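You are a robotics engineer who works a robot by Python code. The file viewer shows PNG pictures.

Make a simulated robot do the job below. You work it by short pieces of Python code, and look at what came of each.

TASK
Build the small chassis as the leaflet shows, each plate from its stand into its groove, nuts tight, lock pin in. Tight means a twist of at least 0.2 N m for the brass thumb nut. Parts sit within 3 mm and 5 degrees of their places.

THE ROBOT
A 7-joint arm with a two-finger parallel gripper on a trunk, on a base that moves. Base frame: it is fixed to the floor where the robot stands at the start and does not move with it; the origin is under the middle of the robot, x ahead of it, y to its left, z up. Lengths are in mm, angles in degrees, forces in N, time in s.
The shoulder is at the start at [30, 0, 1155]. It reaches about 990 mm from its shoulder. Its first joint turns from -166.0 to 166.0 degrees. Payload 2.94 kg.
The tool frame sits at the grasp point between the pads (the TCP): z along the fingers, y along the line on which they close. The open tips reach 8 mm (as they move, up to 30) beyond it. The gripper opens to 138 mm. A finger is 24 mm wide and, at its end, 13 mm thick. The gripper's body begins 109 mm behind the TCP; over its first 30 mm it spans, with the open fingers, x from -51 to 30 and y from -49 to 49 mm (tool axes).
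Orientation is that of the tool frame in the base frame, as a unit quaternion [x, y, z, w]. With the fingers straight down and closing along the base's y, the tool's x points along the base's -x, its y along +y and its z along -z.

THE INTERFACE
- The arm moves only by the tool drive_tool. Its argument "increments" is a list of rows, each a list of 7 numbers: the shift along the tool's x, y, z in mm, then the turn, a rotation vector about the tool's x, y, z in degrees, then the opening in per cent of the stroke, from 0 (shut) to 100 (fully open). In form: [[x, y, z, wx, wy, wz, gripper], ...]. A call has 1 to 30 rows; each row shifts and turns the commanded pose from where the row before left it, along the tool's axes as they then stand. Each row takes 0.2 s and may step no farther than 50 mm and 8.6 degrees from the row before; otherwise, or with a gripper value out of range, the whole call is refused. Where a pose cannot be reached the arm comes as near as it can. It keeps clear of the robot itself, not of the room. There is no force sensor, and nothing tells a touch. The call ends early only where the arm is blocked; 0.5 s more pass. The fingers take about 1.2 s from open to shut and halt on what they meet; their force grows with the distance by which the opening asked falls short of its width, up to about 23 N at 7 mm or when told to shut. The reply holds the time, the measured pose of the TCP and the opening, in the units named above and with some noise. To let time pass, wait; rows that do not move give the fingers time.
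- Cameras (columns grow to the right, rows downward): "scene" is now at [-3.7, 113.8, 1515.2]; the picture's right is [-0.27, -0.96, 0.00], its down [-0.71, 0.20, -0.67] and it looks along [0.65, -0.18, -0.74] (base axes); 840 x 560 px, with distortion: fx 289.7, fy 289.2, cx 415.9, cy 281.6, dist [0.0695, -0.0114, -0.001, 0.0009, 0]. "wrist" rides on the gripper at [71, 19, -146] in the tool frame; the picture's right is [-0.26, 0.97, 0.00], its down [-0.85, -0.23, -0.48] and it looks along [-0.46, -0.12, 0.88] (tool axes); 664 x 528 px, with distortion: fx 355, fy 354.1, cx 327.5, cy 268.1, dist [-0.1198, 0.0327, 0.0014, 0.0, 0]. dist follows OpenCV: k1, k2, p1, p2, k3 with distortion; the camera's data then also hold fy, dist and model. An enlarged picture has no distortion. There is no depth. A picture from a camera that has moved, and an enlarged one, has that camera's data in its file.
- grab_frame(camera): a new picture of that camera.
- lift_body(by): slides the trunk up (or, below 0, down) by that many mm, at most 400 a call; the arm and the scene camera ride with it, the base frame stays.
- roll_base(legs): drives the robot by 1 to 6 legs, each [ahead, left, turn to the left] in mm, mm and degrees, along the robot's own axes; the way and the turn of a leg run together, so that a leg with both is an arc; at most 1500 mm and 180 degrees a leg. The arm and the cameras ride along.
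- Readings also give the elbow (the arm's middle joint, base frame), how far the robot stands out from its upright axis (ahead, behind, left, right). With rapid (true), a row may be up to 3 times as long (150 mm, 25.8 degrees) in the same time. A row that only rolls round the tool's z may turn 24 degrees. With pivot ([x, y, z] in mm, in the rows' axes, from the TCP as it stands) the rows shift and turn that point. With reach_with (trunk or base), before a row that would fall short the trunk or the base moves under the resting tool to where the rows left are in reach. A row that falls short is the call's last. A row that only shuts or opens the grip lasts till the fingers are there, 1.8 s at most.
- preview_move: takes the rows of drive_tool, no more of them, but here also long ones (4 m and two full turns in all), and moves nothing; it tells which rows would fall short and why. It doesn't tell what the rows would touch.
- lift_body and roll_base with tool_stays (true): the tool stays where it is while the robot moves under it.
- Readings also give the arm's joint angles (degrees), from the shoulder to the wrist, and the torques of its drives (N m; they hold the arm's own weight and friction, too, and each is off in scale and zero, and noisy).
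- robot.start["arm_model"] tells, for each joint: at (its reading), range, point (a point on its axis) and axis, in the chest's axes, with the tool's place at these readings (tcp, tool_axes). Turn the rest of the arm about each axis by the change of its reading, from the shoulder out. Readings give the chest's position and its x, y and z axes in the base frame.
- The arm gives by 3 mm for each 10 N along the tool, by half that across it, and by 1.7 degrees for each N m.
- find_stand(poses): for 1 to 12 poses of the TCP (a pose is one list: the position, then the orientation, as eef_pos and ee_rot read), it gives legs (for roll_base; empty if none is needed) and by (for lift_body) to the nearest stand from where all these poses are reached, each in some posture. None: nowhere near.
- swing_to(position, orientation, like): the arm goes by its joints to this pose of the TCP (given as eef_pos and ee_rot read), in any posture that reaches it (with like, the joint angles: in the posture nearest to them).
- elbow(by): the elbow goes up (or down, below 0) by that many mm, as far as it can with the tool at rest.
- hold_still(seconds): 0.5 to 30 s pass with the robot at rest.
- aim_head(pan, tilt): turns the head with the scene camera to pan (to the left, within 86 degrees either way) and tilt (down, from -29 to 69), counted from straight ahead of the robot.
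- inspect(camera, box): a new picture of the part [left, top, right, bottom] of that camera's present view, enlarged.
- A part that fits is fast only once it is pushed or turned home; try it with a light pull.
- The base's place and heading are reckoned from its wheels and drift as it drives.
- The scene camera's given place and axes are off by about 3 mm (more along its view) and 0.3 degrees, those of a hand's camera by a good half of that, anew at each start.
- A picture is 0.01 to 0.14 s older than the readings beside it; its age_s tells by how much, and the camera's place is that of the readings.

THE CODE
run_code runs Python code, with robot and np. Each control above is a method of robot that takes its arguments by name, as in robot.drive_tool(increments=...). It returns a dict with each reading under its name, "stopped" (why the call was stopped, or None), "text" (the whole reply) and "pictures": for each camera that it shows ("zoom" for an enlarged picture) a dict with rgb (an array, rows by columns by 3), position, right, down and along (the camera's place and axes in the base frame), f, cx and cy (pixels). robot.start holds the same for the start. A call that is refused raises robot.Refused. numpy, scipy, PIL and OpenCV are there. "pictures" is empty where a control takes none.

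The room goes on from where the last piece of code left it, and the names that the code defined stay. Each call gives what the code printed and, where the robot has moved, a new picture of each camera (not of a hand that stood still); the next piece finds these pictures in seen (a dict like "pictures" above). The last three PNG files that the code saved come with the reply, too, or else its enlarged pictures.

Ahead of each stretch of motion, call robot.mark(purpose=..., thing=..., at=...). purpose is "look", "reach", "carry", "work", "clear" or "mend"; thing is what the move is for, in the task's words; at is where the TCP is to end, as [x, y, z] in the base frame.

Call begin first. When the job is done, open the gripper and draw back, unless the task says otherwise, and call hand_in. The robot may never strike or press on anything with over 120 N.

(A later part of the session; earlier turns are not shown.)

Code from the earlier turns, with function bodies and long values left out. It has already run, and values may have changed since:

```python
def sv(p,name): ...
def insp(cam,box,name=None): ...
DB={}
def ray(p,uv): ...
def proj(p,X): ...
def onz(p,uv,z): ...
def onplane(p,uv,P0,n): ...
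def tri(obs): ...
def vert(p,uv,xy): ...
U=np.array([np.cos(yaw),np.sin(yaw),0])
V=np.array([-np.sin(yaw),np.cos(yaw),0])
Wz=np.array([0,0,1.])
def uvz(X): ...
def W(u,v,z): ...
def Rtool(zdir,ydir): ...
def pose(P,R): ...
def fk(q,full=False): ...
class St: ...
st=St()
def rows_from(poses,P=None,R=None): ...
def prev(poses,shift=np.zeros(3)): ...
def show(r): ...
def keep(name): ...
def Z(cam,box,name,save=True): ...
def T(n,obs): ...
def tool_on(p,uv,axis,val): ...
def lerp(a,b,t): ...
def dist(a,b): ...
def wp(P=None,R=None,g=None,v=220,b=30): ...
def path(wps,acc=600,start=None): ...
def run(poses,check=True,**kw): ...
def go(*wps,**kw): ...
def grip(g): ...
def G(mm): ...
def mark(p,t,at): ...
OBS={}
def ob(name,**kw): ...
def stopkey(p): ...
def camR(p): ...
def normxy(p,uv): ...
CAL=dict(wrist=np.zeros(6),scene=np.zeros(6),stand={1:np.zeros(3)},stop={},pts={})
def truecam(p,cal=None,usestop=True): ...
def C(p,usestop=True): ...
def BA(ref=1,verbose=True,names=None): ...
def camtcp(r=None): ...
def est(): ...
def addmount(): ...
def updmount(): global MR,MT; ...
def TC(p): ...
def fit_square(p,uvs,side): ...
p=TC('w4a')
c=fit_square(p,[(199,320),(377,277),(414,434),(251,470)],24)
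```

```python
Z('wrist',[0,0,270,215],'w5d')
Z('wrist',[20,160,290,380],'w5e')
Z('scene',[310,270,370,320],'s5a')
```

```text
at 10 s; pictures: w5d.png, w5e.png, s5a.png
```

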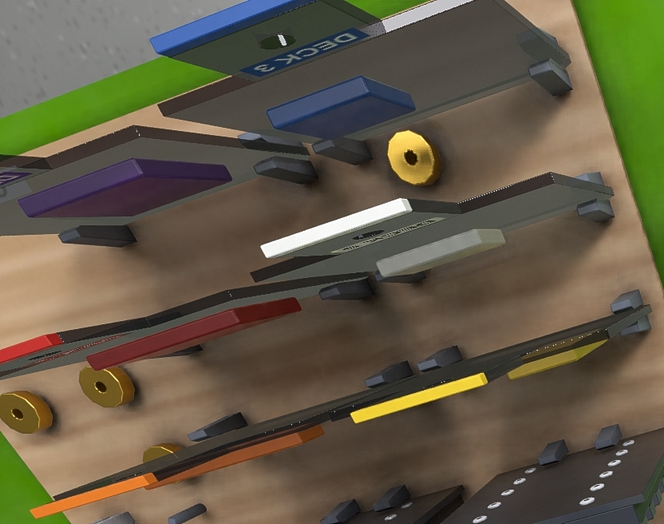

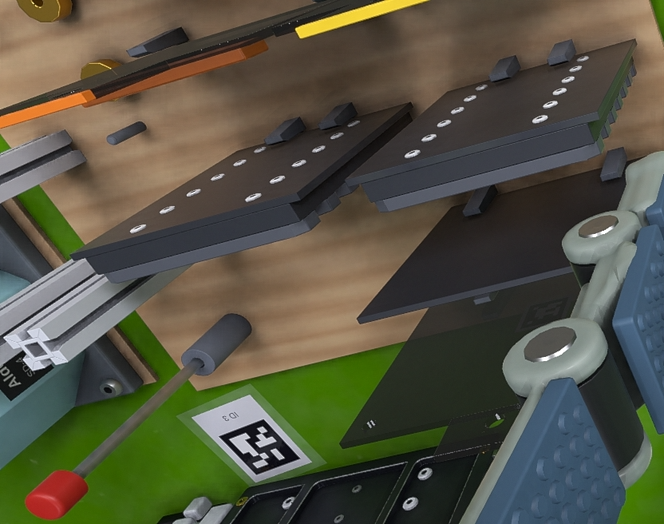

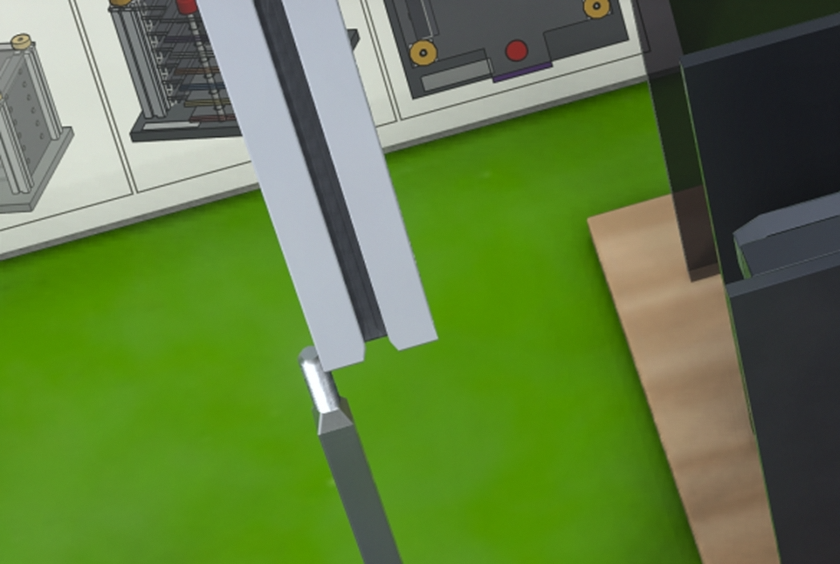

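```python
def fixst():
    for n,p in DB.items(): p.setdefault('stand',st.stand)
fixst()
ob('tBR',w5a=(424,308),s5a=(309,353)); ob('tBL',w5b=(514,313)); ob('tFR',w5c=(224,47))
ob('h5a',w5a=(358,152),s5a=(325,371)); ob('h5b',w5a=(184,199),s5a=(438,338))
ob('nut4',w5d=(411,158)); ob('nut2',w5d=(100,387)); ob('nut1',w5d=(17,413)); ob('pBL',w5e=(36,350)); ob('sb1',w5e=(138,229)); ob('sb3',w5e=(253,198)); ob('screw',w5e=(108,388))
ob('cBL',w5b=(226,286),s1a=(265,240),s0i=(353,244)); ob('cFR',w5c=(99,13),s1a=(645,409),s0i=(803,413))
ob('pFL',w3a=(338,228)); ob('nut1',v3_w=(218,90.5)); ob('nut2',v3_w=(299.3,64.5)); ob('nut3',v3_w=(326.7,135.7)); ob('sb1',v3_w=(515,261))
ob('bk1',s0g=(171,300),s5a=(682,63)); ob('bk2',s0g=(643,187),w5e=(358,321),w2c=(506,386))
ob('lidh',s0g=(639,52),w5e=(371,424))
BA()
```

```text
cost 767.1654811897237 wrist [-0.114  0.199  0.509 -0.167 -0.114  0.055] +- [1.512 1.526 2.225 0.097 0.09  0.09 ] 
scene [-1.143  0.89  -2.932  0.029 -0.251  0.14 ] +- [1.769 1.92  2.277 0.114 0.1   0.095] {0: array([-5.383,  1.473,  0.018]), 1: array([0., 0., 0.])}
big [('screw', 'w2a', np.float64(10.2)), ('screw', 's1b', np.float64(3.1)), ('screw', 'w5e', np.float64(260.9))]
nut1 [ 538.  -456.6  782.4] [1.9 1.8 2.3]
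nut2 [ 538.  -391.5  782.4] [1.9 1.7 2.3]
nut3 [ 593.7 -385.8  782.1] [1.9 1.7 2.3]
nut4 [ 477.8 -134.6  781.9] [1.9 1.7 2.3]
bFR [ 413.7 -491.4  767.2] [2.4 2.1 3.1]
lab1 [ 418.  -477.2  767.5] [2.4 2.  3. ]
lab2 [ 416.6 -366.   769.6] [2.1 1.8 2.6]
pFR [ 627.8 -456.6  929. ] [1.9 1.7 2.3]
pFL [ 628.2 -391.5  928.3] [1.9 1.6 2.2]
pBR [ 711.  -458.8  926.3] [4.4 3.2 4.2]
pBL [ 708.4 -391.9  928.5] [1.9 1.7 2.3]
pin [ 787.  -420.3  964.1] [5.1 3.1 4.3]
screw [ 660.2 -544.9  779.4] [3.  2.3 3.6]
aldc [ 624.2 -522.4  761.8] [2.1 1.9 2.6]
tFL [508.6 231.6 954. ] [2.4 1.8 3. ]
tBL [658.9 231.7 953.3] [1.9 1.8 2.4]
tFR [508.3  55.6 953.8] [1.8 1.6 2.3]
hole [486.2 144.1 775.8] [2.6 1.8 3.8]
tBR [658.5  55.5 953.5] [1.9 1.6 2.3]
sb1 [ 660.5 -301.4  915. ] [1.8 1.7 2.2]
sb2 [ 660.5 -301.5  891. ] [1.9 1.7 2.3]
sb3 [ 660.5 -231.5  915.1] [1.8 1.7 2.2]
h5a [628.7  52.1 980.5] [1.8 1.6 2.4]
h5b [628.4  28.2 980.8] [1.8 1.6 2.4]
cBL [680.7 253.5 776.2] [2.1 1.9 2.7]
cFR [464.9  34.  774.3] [1.9 1.7 2.4]
bk1 [735.5 -45.7 931.5] [3.7 1.7 3.7]
bk2 [ 738.7 -206.8  928.1] [1.9 1.7 2.2]
lidh [ 805.6 -233.5  931. ] [2.2 1.9 2.5]
at 10 s; pictures: none, as the robot has not moved
```

```python
del OBS['screw']['w5e']; BA(verbose=['t','h5','c'])
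go(wp(W(658.4,231.6,1140),b=15),wp(W(658.4,231.6,1120),v=80))
est(); addmount(); updmount()
def ZP(cam,X,half,name,save=True):
    p=robot.grab_frame(camera=cam)['pictures'][cam]; p['cam']=cam; p['stand']=st.stand
    uv=proj(C(p),X)[0]; Wd,Hd=(840,560) if cam=='scene' else (664,528)
    hx=half; hy=half*Hd/Wd
    q=Z(cam,[max(0,uv[0]-hx),max(0,uv[1]-hy),min(Wd,uv[0]+hx),min(Hd,uv[1]+hy)],name,save); q['stand']=st.stand; return q
ZP('wrist',W(655,231.6,955),50,'w6a'); ZP('scene',W(658,231.6,955),30,'s6a')
```

```text
cost 15.70724669331922 wrist [-0.227  0.082  0.705 -0.142 -0.138  0.077] +- [1.527 1.518 2.24  0.096 0.089 0.089] 
scene [-2.08   0.349 -3.131 -0.024 -0.167  0.132] +- [1.76  1.889 2.288 0.111 0.096 0.095] {0: array([-5.144,  1.546,  0.02 ]), 1: array([0., 0., 0.])}
big []
tFL [508.5 231.6 954.1] [2.4 1.8 3. ]
tBL [658.5 231.5 953.4] [1.9 1.8 2.4]
tFR [508.2  55.5 953.9] [1.8 1.6 2.3]
tBR [658.2  55.4 953.4] [1.9 1.6 2.3]
h5a [628.5  52.  980.6] [1.8 1.6 2.4]
h5b [628.2  28.2 980.8] [1.8 1.6 2.4]
cBL [680.3 253.2 776.3] [2.1 1.9 2.7]
cFR [464.7  33.8 774.2] [1.9 1.7 2.4]
7 rows
t 12.3 stopped None | uvz [ 657.401  232.666 1117.7  ] err [-0.999  1.066 -2.3  ] roterr [0.    0.    0.009] gap 24.0
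  q [-52.9  34.4 -19.7  69.9  11.3  77.4  27.7] tq [  0.01 -13.69  -1.93  -7.31   0.07   0.15  -0.18] base [158.9, -73.3, -0.1] chest [163.9, -75.1, 1155.2]
  offsets cam [-1.2  1.3 -1.9] eef [-1.   1.1 -2.3] fk [-1.2  0.2 -0.7]
at 12 s; pictures: scene, wrist, w6a.png, s6a.png
```

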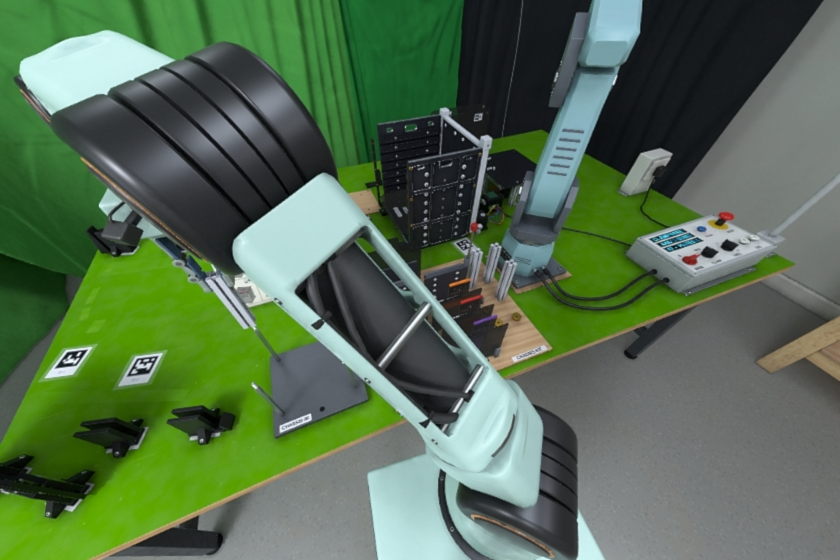

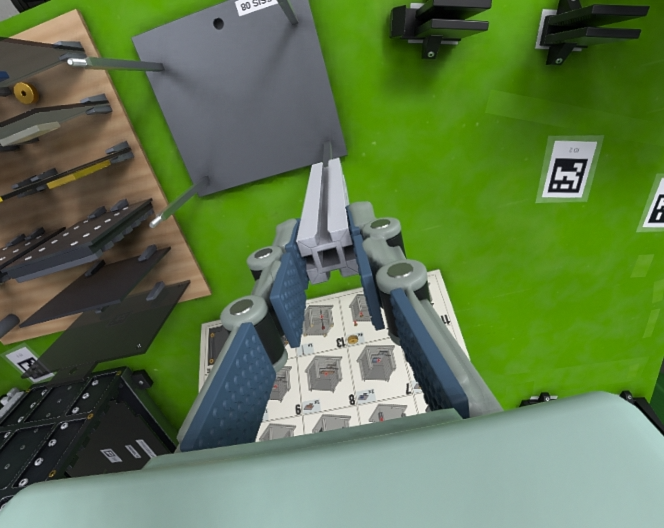

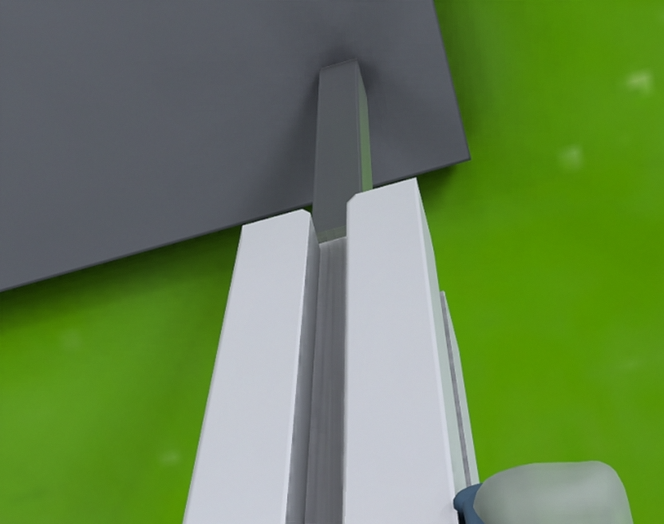

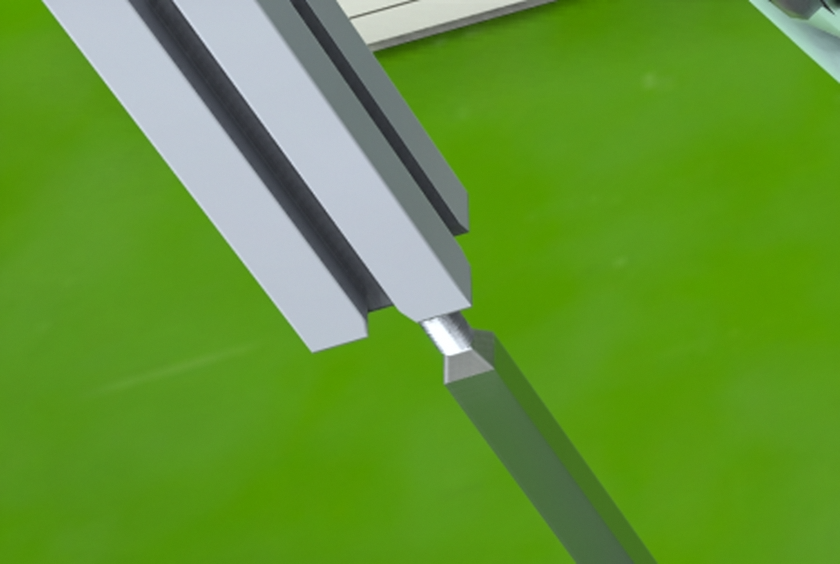

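```python
keep('v6'); fixst()
ZP('wrist',W(658,55,900),50,'w6b'); ZP('wrist',W(508,55,900),70,'w6c'); ZP('wrist',W(490,180,776),70,'w6d')
```

```text
at 12 s; pictures: w6b.png, w6c.png, w6d.png
```

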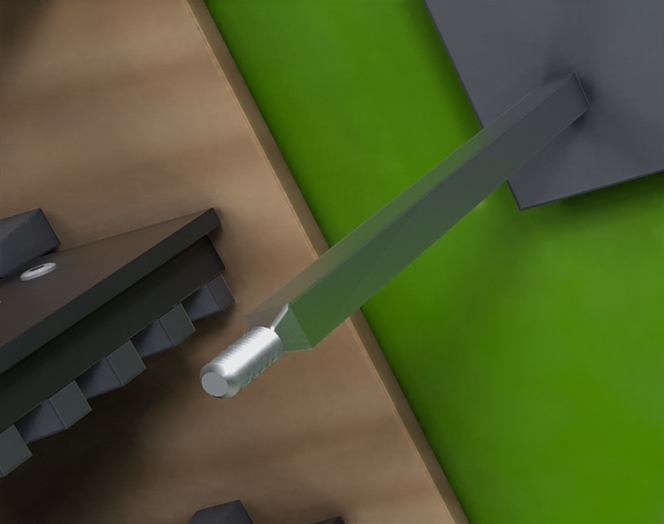

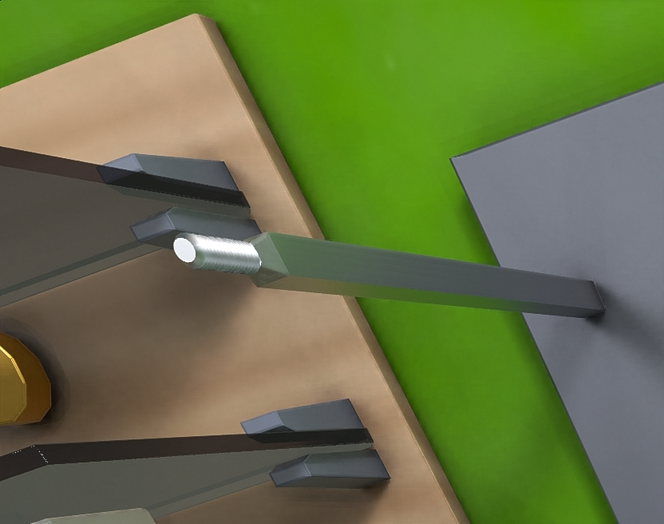

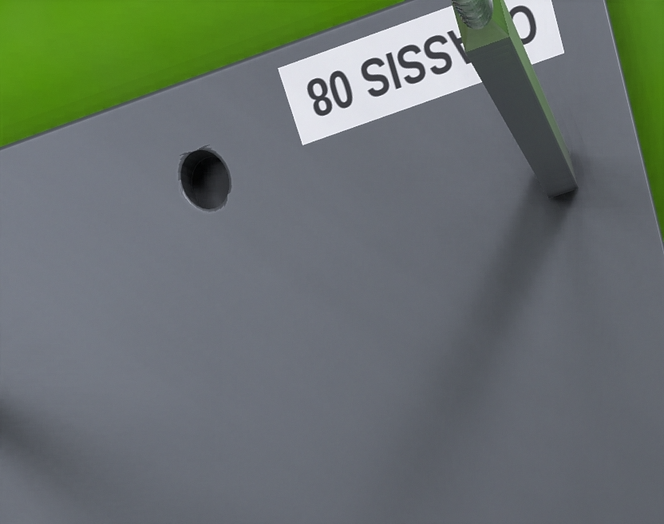

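```python
ob('tBR',w6b=(214,383)); ob('tFR',w6c=(183,249)); ob('cFR',w6c=(451,158)); ob('cBL',w6a=(470,159)); ob('hole',w6d=(205,179))
ob('cBR',w6b=(520,209),s1a=(569,143),s0i=(702,145))
ob('clab1',w6d=(278,68),s1a=(426,483),s0i=(557,485)); ob('clab2',w6d=(303,145),s1a=(421,460),s0i=(552,462))
ob('h6a',w6a=(416,178),s6a=(312,352)); ob('h6b',w6a=(243,225),s6a=(471,306))
ob('shBLa',s6a=(446,383),w5b=(466,267)); ob('shBLb',s6a=(494,369),w5b=(420,279)); ob('shBLc',s6a=(493,333),w5b=(421,324))
ob('ftBLa',w6a=(357,59),w5b=(150,198)); ob('ftBLb',w6a=(319,69),w5b=(116,208))
BA(verbose=['t','h','c','sh','ft'])
```

```text
cost 21.886479657092668 wrist [-0.307  0.335  0.711 -0.13  -0.15   0.086] +- [1.524 1.509 2.242 0.092 0.074 0.07 ] 
scene [-2.01   1.045 -3.55   0.031 -0.172  0.139] +- [1.722 1.782 2.248 0.099 0.084 0.072] {0: array([-5.38 ,  2.   ,  0.005]), 1: array([0., 0., 0.])}
big []
tFL [508.8 232.1 953.6] [2.3 1.8 2.9]
tBL [659.2 232.  952.9] [1.9 1.7 2.3]
tFR [508.4  55.8 953.2] [1.8 1.6 2.2]
hole [485.6 144.4 776.4] [1.9 1.6 2.3]
tBR [658.8  55.6 953. ] [1.8 1.6 2.2]
h5a [629.1  52.2 980. ] [1.8 1.6 2.3]
h5b [628.8  28.3 980.3] [1.8 1.6 2.3]
cBL [681.  253.8 775.7] [2.  1.7 2.5]
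cFR [465.   34.1 773.9] [1.9 1.6 2.3]
cBR [680.5  33.6 774.9] [2.  1.7 2.4]
clab1 [469.8 171.4 776.8] [1.9 1.6 2.3]
clab2 [485.6 171.4 775.6] [1.9 1.6 2.4]
h6a [646.1 245.5 957.7] [1.8 1.6 2.3]
h6b [645.9 221.5 957.7] [1.8 1.6 2.3]
shBLa [655.2 235.7 929.9] [1.9 1.7 2.4]
shBLb [655.2 228.  929.7] [1.9 1.7 2.4]
shBLc [662.9 228.1 929.8] [1.9 1.7 2.4]
ftBLa [655.  236.1 777.6] [2.  1.7 2.5]
ftBLb [655. 228. 777.] [2.  1.7 2.5]
at 12 s; pictures: none, as the robot has not moved
```

```python
go(wp(W(659.5,230.2,1118),v=30,b=2),wp(W(659.5,230.2,1102),v=30))
est()
ZP('wrist',W(655,231.6,940),50,'w7a'); ZP('scene',W(658,231.6,940),30,'s7a')
```

```text
4 rows
t 13.4 stopped None | uvz [ 657.702  229.916 1100.1  ] err [-1.798 -0.284 -1.9  ] roterr [0.114 0.006 0.009] gap 24.0
  q [-52.6  34.9 -19.4  72.1  11.5  74.8  27.1] tq [  0.   -13.81  -2.23  -7.2    0.01   0.12  -0.13] base [158.9, -73.2, -0.1] chest [164.6, -74.4, 1154.7]
  offsets cam [-0.8 -1.5 -1.5] eef [-1.8 -0.3 -1.9] fk [-0.4 -0.2 -1.6]
at 13 s; pictures: scene, wrist, w7a.png, s7a.png
```

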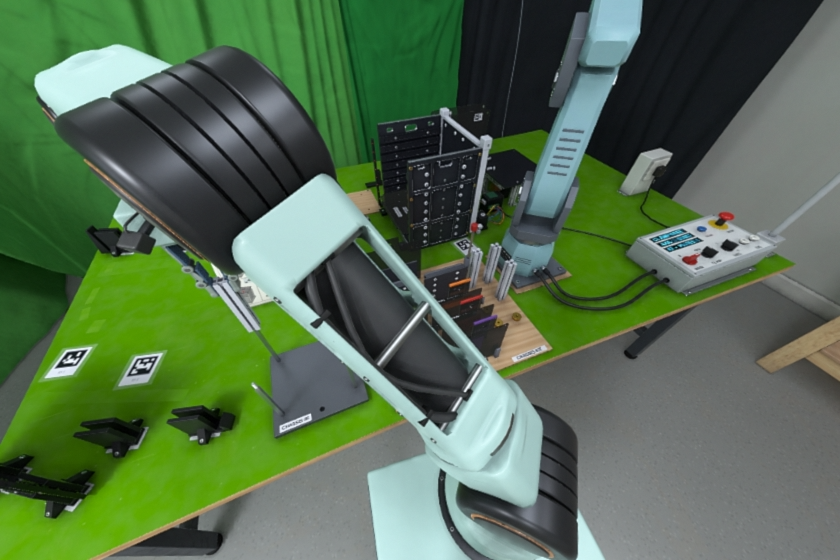

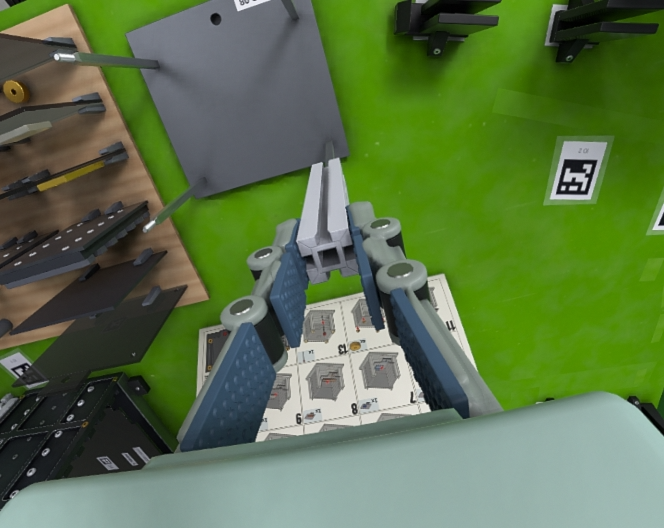

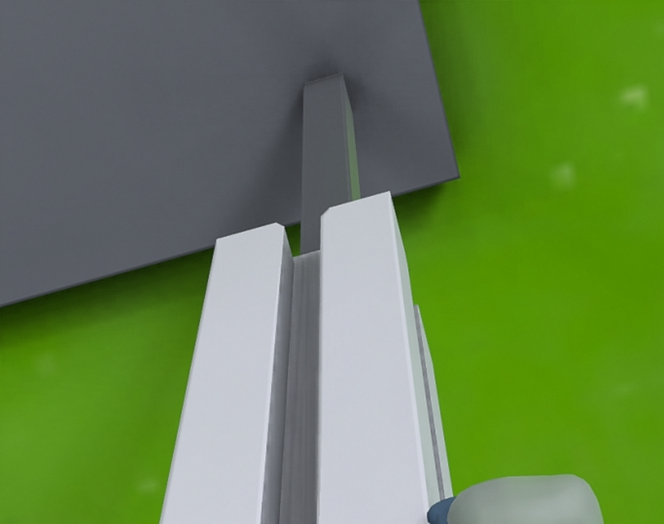

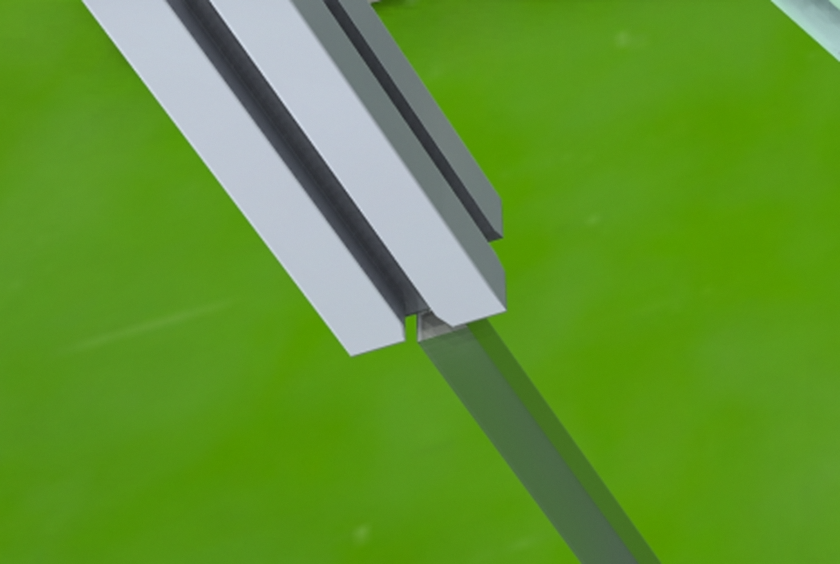

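```python
fixst()
ob('h7a',w7a=(389,191),s7a=(350,356)); ob('h7b',w7a=(216,239),s7a=(506,311))
ob('shBLa',s7a=(418,342)); ob('ftBLa',w7a=(342,72)); ob('ftBLb',w7a=(304,83)); ob('cBL',w7a=(458,177))
BA(verbose=['tBL','h7','sh','ft'])
```

```text
cost 22.918367420030027 wrist [-0.281  0.337  0.705 -0.13  -0.14   0.079] +- [1.522 1.507 2.236 0.091 0.071 0.066] 
scene [-2.035  0.982 -3.321  0.028 -0.168  0.138] +- [1.714 1.773 2.229 0.098 0.082 0.066] {0: array([-5.29 ,  1.996,  0.004]), 1: array([0., 0., 0.])}
big []
tBL [659.  231.9 953.1] [1.8 1.7 2.3]
shBLa [655.  235.5 930.2] [1.8 1.6 2.3]
shBLb [655.  227.9 929.9] [1.9 1.7 2.3]
shBLc [662.7 227.9 930. ] [1.9 1.7 2.4]
ftBLa [654.8 235.9 777.8] [1.9 1.7 2.5]
ftBLb [654.9 227.9 776.9] [1.9 1.7 2.5]
h7a [647.6 242.2 940.6] [1.8 1.6 2.3]
h7b [647.6 218.1 940.2] [1.8 1.6 2.3]
at 13 s; pictures: none, as the robot has not moved
```

```python
go(wp(W(659.0,231.2,1096),v=30,b=3),wp(W(659.0,231.2,1075),v=40,b=5),wp(W(659.0,231.2,950),v=100,b=5),wp(W(659.0,231.2,936.5),v=30))
est()
ZP('wrist',W(655,231.6,830),70,'w8a'); ZP('scene',W(658,231.6,860),45,'s8a')
```

```text
13 rows
t 16.3 stopped None | uvz [659.147 231.165 936.1  ] err [ 0.147 -0.035 -0.4  ] roterr [0.    0.    0.009] gap 24.0
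  q [-51.1  45.  -15.8  82.6  13.9  54.2  25.2] tq [  2.6  -14.11  -2.8   -5.44  -0.37   0.06  -0.24] base [158.9, -73.2, -0.1] chest [164.3, -74.3, 1154.8]
  offsets cam [0.5 0.2 0.8] eef [ 0.1 -0.  -0.4] fk [0.6 1.1 0.4]
at 16 s; pictures: scene, wrist, w8a.png, s8a.png
```

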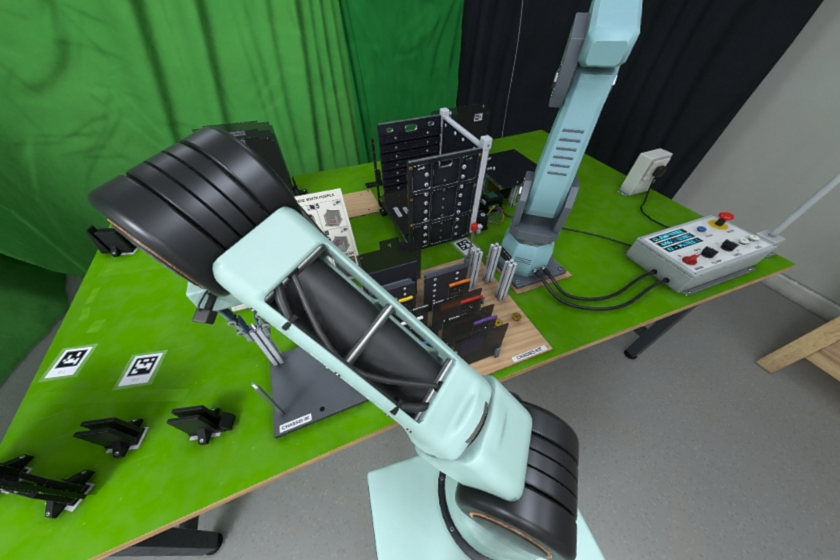

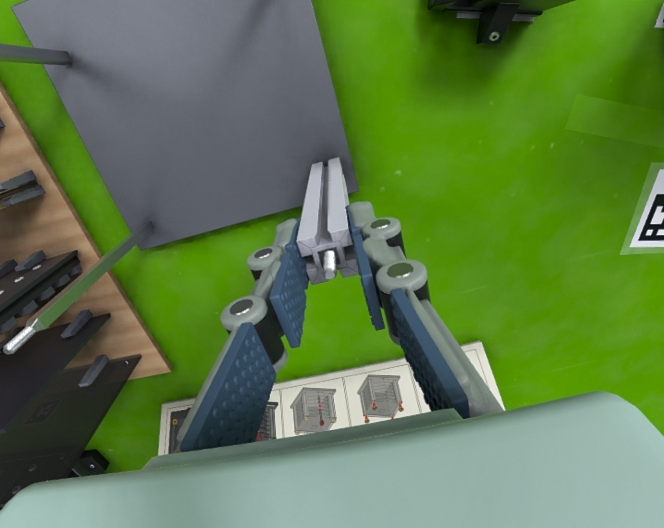

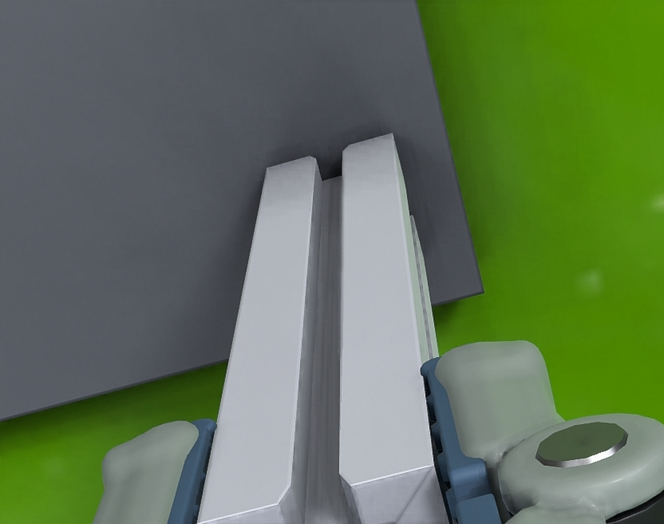

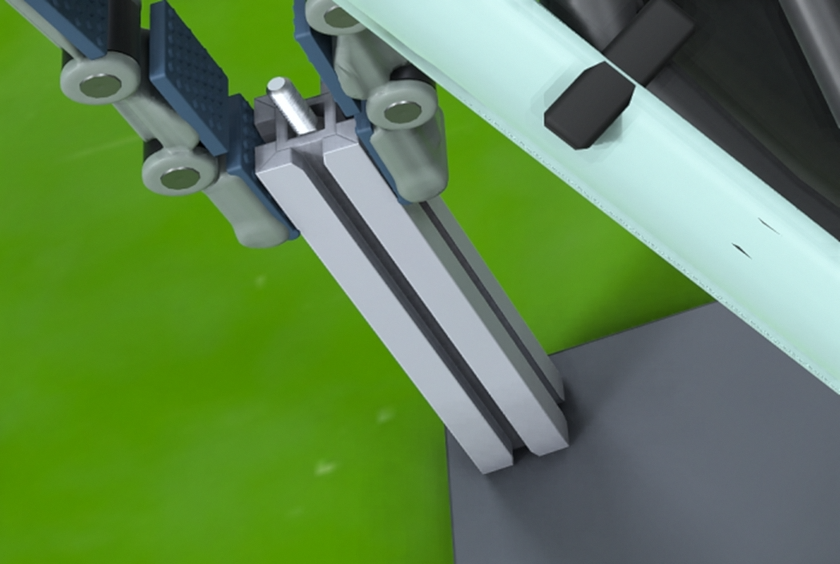

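```python
fixst(); keep('v8'); fixst()
ob('h8a',w8a=(393,133),s8a=(483,474)); ob('h8b',w8a=(266,168),s8a=(568,446)); ob('cBL',w8a=(484,292)); ob('tBL',s8a=(277,84))
ob('top8a',w8a=(433,465),s8a=(257,171))
BA(verbose=['tBL','h8','top','cBL','pFR','pB'])
mark('clear','first post',W(659,231,1010))
ps=[(st.P.copy(),st.R,G(42))]
run(ps,check=False)
mark('reach','second post',W(628,-456.4,929))
go(wp(W(659,231.2,1025),v=200,b=50),wp(W(628,-456.4,1025),b=50),wp(W(628,-456.4,929),v=120))
est(); addmount(); updmount()
ZP('wrist',W(628,-456,910),80,'w9a')
```

```text
cost 24.600216557040874 wrist [-0.339  0.423  0.664 -0.136 -0.132  0.102] +- [1.524 1.513 2.235 0.088 0.071 0.063] 
scene [-2.061  1.293 -3.485  0.06  -0.173  0.16 ] +- [1.712 1.766 2.225 0.094 0.081 0.061] {0: array([-5.381,  2.054,  0.005]), 1: array([0., 0., 0.])}
big []
pFR [ 627.6 -456.8  929.2] [1.9 1.7 2.3]
pBR [ 711.1 -459.5  926.1] [4.3 3.1 4.2]
pBL [ 708.8 -392.6  927.9] [1.9 1.7 2.2]
tBL [659.4 232.  953.1] [1.8 1.6 2.2]
cBL [681.3 253.8 775.9] [1.9 1.6 2.4]
h8a [647.6 244.4 777. ] [1.9 1.6 2.5]
h8b [647.3 220.3 777.8] [1.9 1.6 2.5]
top8a [647.9 243.3 936.8] [1.9 1.6 2.4]
t 17.6 stopped None | uvz [658.364 229.541 935.3  ] err [-0.636 -1.659 -1.2  ] roterr [0.    0.    0.009] gap 41.8
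  q [-51.1  44.8 -15.8  83.   13.9  53.9  25.2] tq [ -0.08 -14.42  -1.76  -6.04   0.12   0.03  -0.12] base [158.9, -73.3, -0.1] chest [164.5, -74.5, 1154.8]
22 rows
t 22.5 stopped None | uvz [ 626.92  -457.155  927.2  ] err [-1.08  -0.755 -1.8  ] roterr [0.114 0.006 0.009] gap 41.8
  q [ 17.1  46.6 -24.4  84.2  21.9  54.1 -54.1] tq [ -0.06 -14.16  -2.7   -5.57   0.15   0.02  -0.22] base [158.9, -73.3, -0.1] chest [163.9, -74.4, 1154.5]
  offsets cam [-2.4 -1.8 -1.3] eef [-1.1 -0.8 -1.8] fk [-1.8  0.4 -2.2]
at 22 s; pictures: scene, wrist, w9a.png
```

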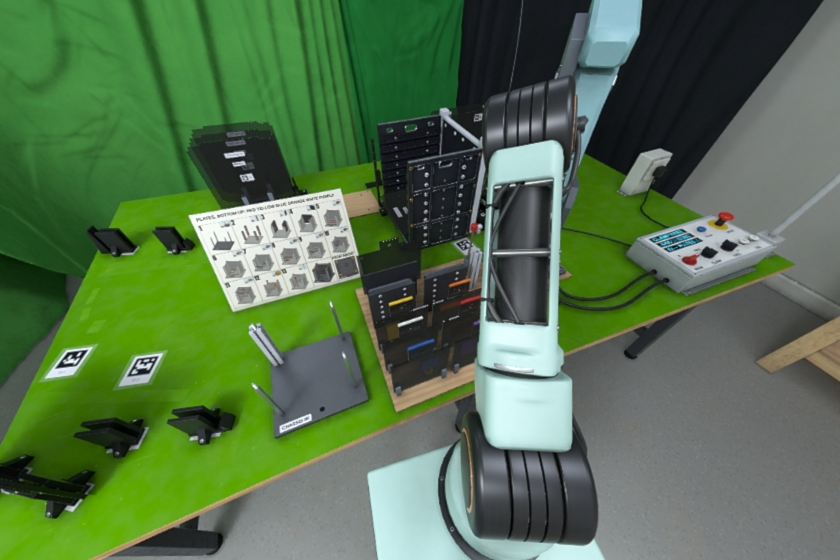

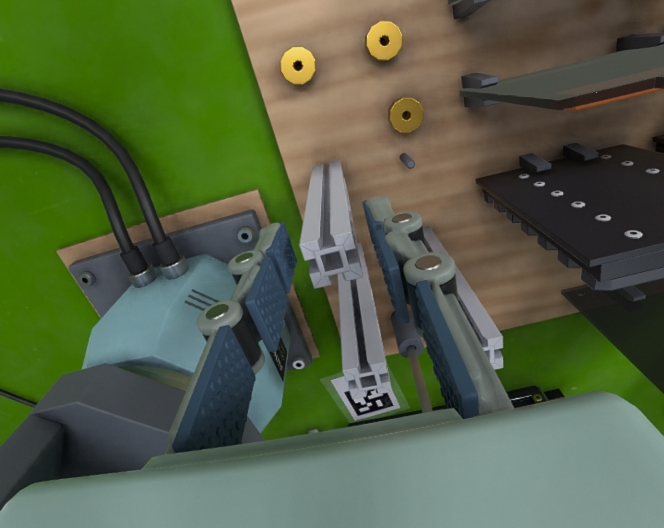

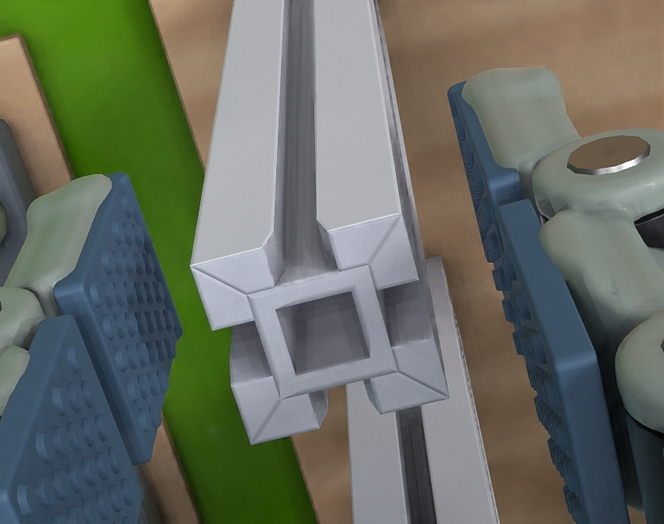

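```python
keep('v9'); fixst()
c=fit_square(TC('w9a'),[(191,266),(401,212),(448,398),(251,445)],24); m=c.mean(0); print(m)
ob('pFR',w9a=(324,330)); ob('pBR',v9_w=(368.3,381.5)); ob('nut1',v9_w=(297.7,65.7)); ob('nut2',v9_w=(384,40.7)); ob('nut3',v9_w=(406,115.3))
P=st.P+st.R@np.array([m[0]+0.8,m[1]+0.3,0])
run([(P,st.R,G(32)),(P,st.R,0.)],check=False)
mark('carry','second post',W(659,55.6,1120))
a=uvz(st.P)
go(wp(W(a[0],a[1],1145),v=200,b=70),wp(W(659,55.4,1145),b=20),wp(W(659,55.4,1121),v=80))
est(); addmount(); updmount()
ZP('wrist',W(655,55.6,955),50,'w10a'); ZP('scene',W(658,55.6,955),30,'s10a')
```

```text
[-2.114  0.679 -0.958]
t 23.1 stopped None | uvz [ 627.417 -457.21   927.7  ] err [-1.896 -1.79  -1.3  ] roterr [ 0.121 -0.108  0.009] gap 24.1
  q [ 16.   46.9 -26.   84.3  23.5  54.3 -55. ] tq [  0.38 -14.24  -2.76  -6.1    0.13   0.25  -0.18] base [158.9, -73.3, -0.1] chest [163.9, -74.5, 1154.8]
19 rows
t 27.3 stopped None | uvz [ 656.731   54.362 1119.4  ] err [-2.269 -1.038 -1.6  ] roterr [-0.108 -0.121 -0.112] gap 24.1
  q [-37.8  20.8 -18.   90.2   6.6  69.9  12.4] tq [  0.66 -10.33  -1.15  -7.73   0.23   0.1   -0.27] base [158.9, -73.3, -0.1] chest [163.9, -74.5, 1154.3]
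  offsets cam [-1.5 -1.2 -1.4] eef [-2.3 -1.  -1.6] fk [-1.2 -0.8 -1.1]
at 27 s; pictures: scene, wrist, w10a.png, s10a.png
```

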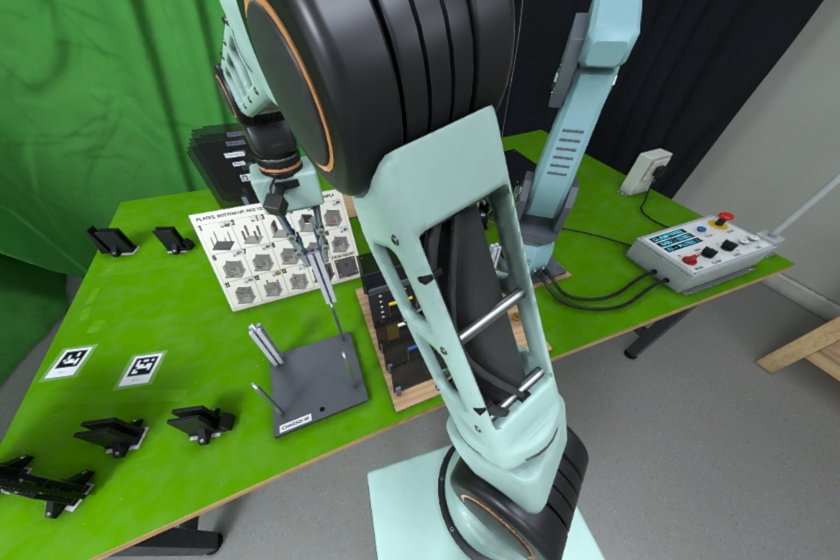

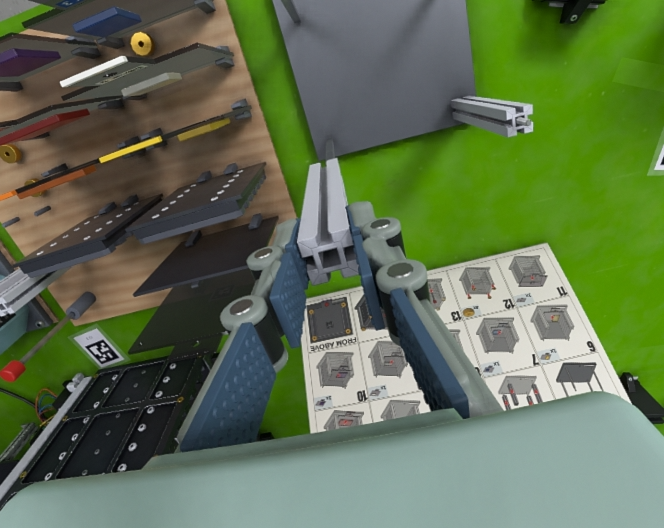

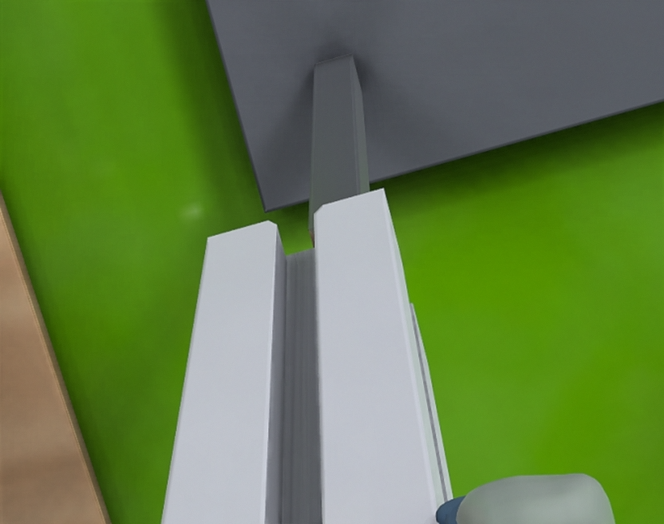

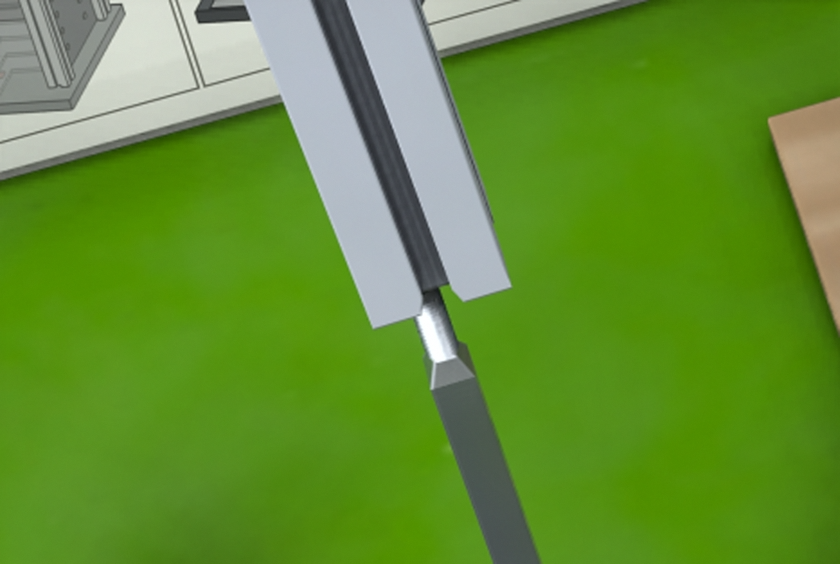

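```python
keep('v10'); fixst()
ob('h10a',w10a=(384,188),s10a=(373,328)); ob('h10b',w10a=(208,238),s10a=(512,286))
ob('cBR',w10a=(266,211)); ob('ftBRa',w10a=(352,55),w5a=(394,74),w6b=(576,72)); ob('ftBRb',w10a=(315,66),w5a=(359,83))
ob('shBRa',s10a=(431,390),s5a=(319,434),w5a=(435,239),w6b=(289,303)); ob('shBRb',s10a=(474,377),s5a=(354,424),w5a=(386,252))
BA(verbose=['tBR','h10','shBR','ftBR','pB'])
```

```text
cost 28.244029878818033 wrist [-0.4    0.52   0.742 -0.145 -0.138  0.114] +- [1.52  1.519 2.237 0.084 0.066 0.059] 
scene [-1.986  1.48  -3.521  0.07  -0.168  0.161] +- [1.69  1.767 2.226 0.092 0.076 0.058] {0: array([-5.473,  1.998,  0.012]), 1: array([0., 0., 0.])}
big []
pBR [ 708.5 -457.4  928.6] [2.  1.7 2.3]
pBL [ 708.8 -392.8  927.9] [1.8 1.6 2.2]
tBR [659.1  55.5 952.9] [1.8 1.6 2.2]
h10a [646.3  64.4 960.7] [1.8 1.6 2.3]
h10b [646.3  40.4 960.9] [1.8 1.6 2.3]
ftBRa [655.4  59.5 775.1] [1.9 1.6 2.4]
ftBRb [654.8  51.8 779. ] [2.3 1.6 9.1]
shBRa [655.3  59.5 929.6] [1.8 1.6 2.2]
shBRb [655.1  51.6 930. ] [1.8 1.6 2.3]
at 27 s; pictures: none, as the robot has not moved
```

```python
go(wp(st.P+0.9*U+3.0*V-4*Wz,v=30))
est()
ZP('wrist',W(655,55.6,955),50,'w11a'); ZP('scene',W(658,55.6,955),30,'s11a')
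```

```text
2 rows
t 28.0 stopped None | uvz [ 659.314   55.888 1115.2  ] err [-0.586 -2.512 -1.8  ] roterr [-0.114 -0.006  0.009] gap 24.1
  q [-37.9  21.4 -17.9  90.2   6.7  69.5  12.5] tq [  0.06 -11.23  -1.17  -7.19   0.2    0.02  -0.19] base [158.9, -73.2, -0.1] chest [164.0, -74.4, 1154.2]
  offsets cam [-2.2 -0.6 -1.4] eef [-0.6 -2.5 -1.8] fk [-1.1 -1.4 -2.3]
at 28 s; pictures: scene, wrist, w11a.png, s11a.png
```

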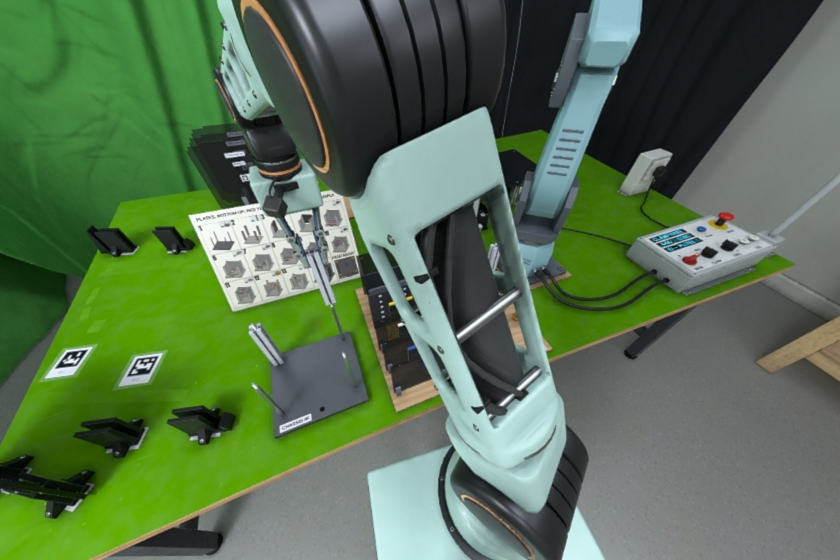

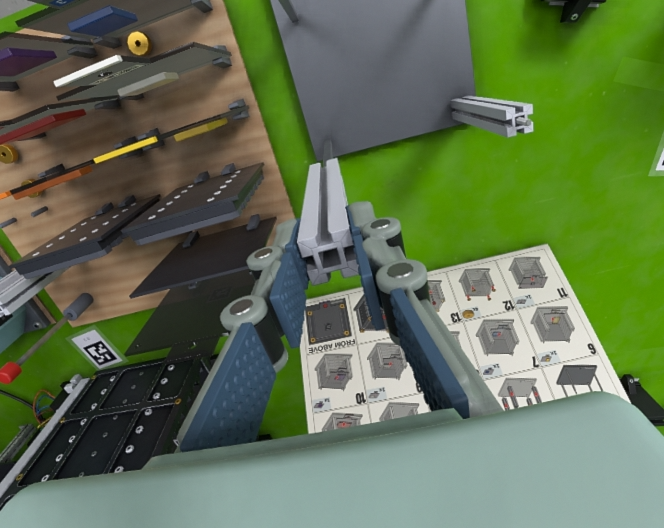

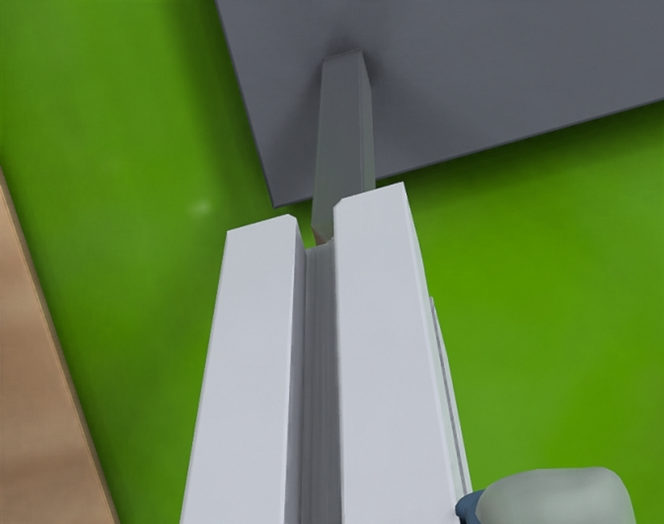

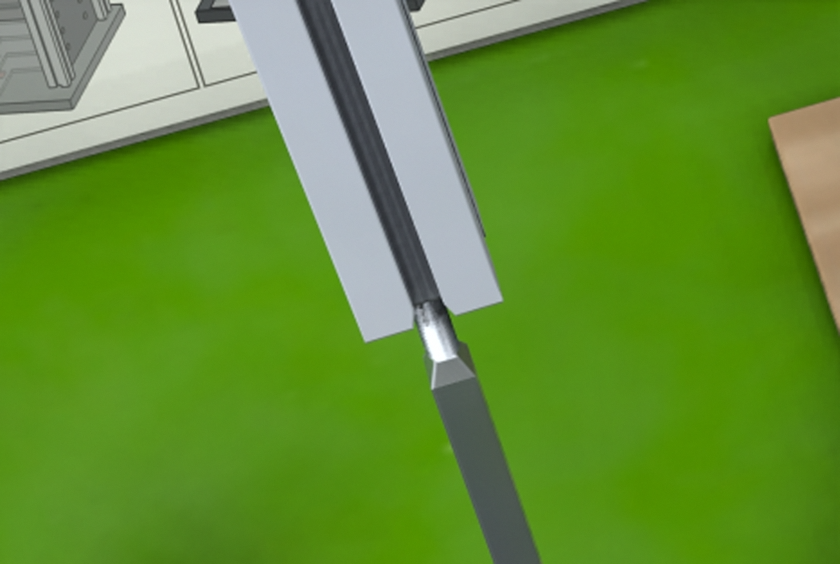

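```python
fixst()
ob('h11a',w11a=(402,182),s11a=(365,342)); ob('h11b',w11a=(227,231),s11a=(503,300))
ob('cBR',w11a=(275,207)); ob('ftBRa',w11a=(361,51)); ob('ftBRb',w11a=(323,61)); ob('shBRa',s11a=(431,390)); ob('shBRb',s11a=(474,377))
BA(verbose=['tBR','h11'])
def PT(n): return uvz(CAL['pts'][n])
def postoff(k,rod):
    c=(PT(k+'a')+PT(k+'b'))/2+[12,0,0]; d=np.array(rod)-c; print('need',d); return d,c
d,c=postoff('h11',PT('tBR'))
def slide(d,c,zend=775.0):
    a=uvz(st.P); u,v=a[0]+d[0],a[1]+d[1]; ze=a[2]-(c[2]-zend)
    go(wp(W(u,v,a[2]-2),v=25,b=1.5),wp(W(u,v,a[2]-32),v=35,b=5),wp(W(u,v,ze+12),v=100,b=5),wp(W(u,v,ze),v=30)); est()
assert np.abs(d[:2]).max()<1.5
slide(d*0.7,c)
ZP('scene',W(658,55.6,860),45,'s12a')
```

```text
cost 29.93988827469191 wrist [-0.475  0.516  0.77  -0.149 -0.139  0.11 ] +- [1.527 1.519 2.24  0.083 0.065 0.059] 
scene [-2.134  1.522 -3.543  0.07  -0.159  0.157] +- [1.691 1.767 2.227 0.092 0.076 0.058] {0: array([-5.477,  2.001,  0.011]), 1: array([0., 0., 0.])}
big []
tBR [659.1  55.5 952.9] [1.8 1.6 2.2]
h11a [646.9  66.6 957. ] [1.8 1.6 2.3]
h11b [646.8  42.8 957.4] [1.8 1.6 2.3]
need [ 0.202  0.836 -4.29 ]
14 rows
t 31.1 stopped None | uvz [658.961  56.33  935.7  ] err [-1.081 -2.656  0.902] roterr [ 0.006 -0.114 -0.112] gap 24.1
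  q [-34.8  34.6 -13.8 101.9  11.   44.7   9.3] tq [ -2.45 -11.09   0.47  -5.84   0.98  -0.08  -0.24] base [158.9, -73.3, -0.1] chest [164.0, -75.6, 1154.8]
  offsets cam [-0.6 -2.1  1.7] eef [-1.1 -2.7  0.9] fk [-1.3 -2.5  0.9]
at 31 s; pictures: scene, wrist, s12a.png
```

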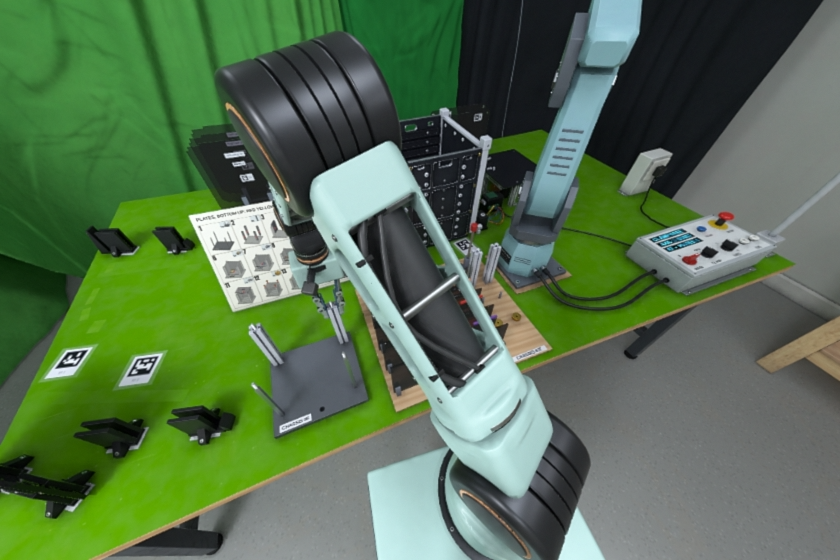

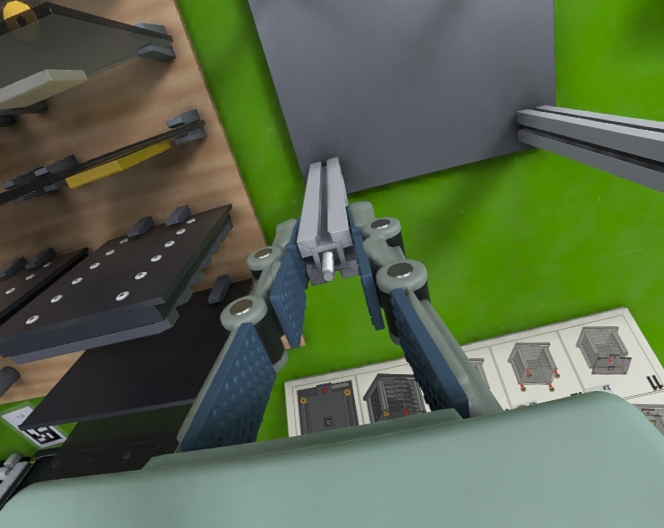

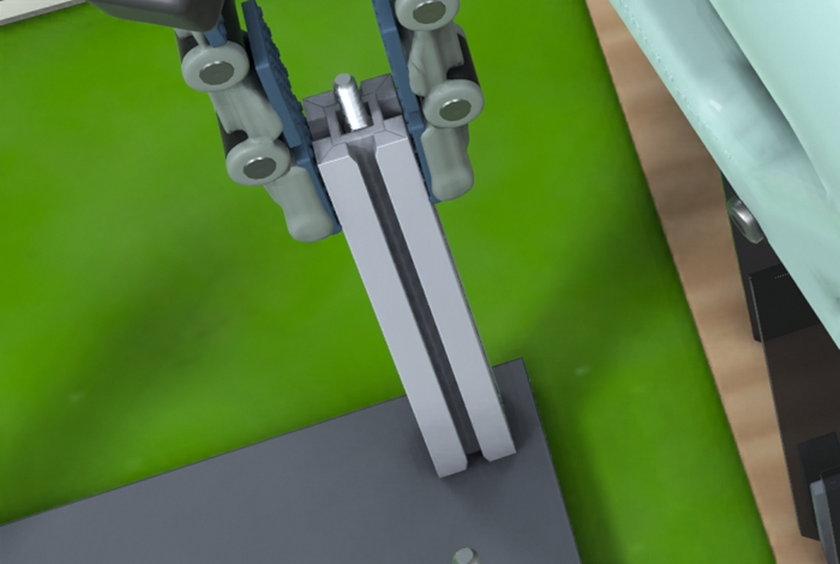

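```python
keep('v12'); Z('wrist',[0,190,250,380],'w12b'); fixst()
mark('clear','second post',W(659,56,1010))
run([(st.P.copy(),st.R,G(42))],check=False)
mark('reach','third post',W(710,-392,929))
a=uvz(st.P)
go(wp(W(a[0],a[1]-1.5,1025),v=200,b=50),wp(W(710,-392,1025),b=50),wp(W(710,-392,930),v=120))
est(); addmount(); updmount()
ZP('wrist',W(709,-392,910),80,'w13a')
```

```text
t 31.6 stopped None | uvz [656.851  57.267 933.6  ] err [-3.191 -1.719 -1.198] roterr [ 0.006 -0.114 -0.112] gap 41.4
  q [-34.8  34.8 -13.7 102.1  11.1  44.3   9.3] tq [  0.11 -12.24  -1.58  -5.73   0.09   0.2   -0.18] base [158.9, -73.2, -0.1] chest [164.1, -75.1, 1154.7]
17 rows
t 35.4 stopped None | uvz [ 708.474 -394.627  928.9  ] err [-1.526 -2.627 -1.1  ] roterr [ 0.121 -0.108  0.002] gap 41.4
  q [ 12.3  50.2 -18.5  74.9  17.   57.5 -39.9] tq [  0.33 -15.29  -2.16  -6.41   0.16   0.09  -0.22] base [158.9, -73.3, -0.1] chest [164.3, -75.1, 1154.8]
  offsets cam [-0.7 -0.8 -2.2] eef [-1.5 -2.6 -1.1] fk [ 0.4 -1.6 -1.8]
at 35 s; pictures: scene, wrist, w12b.png, w13a.png
```

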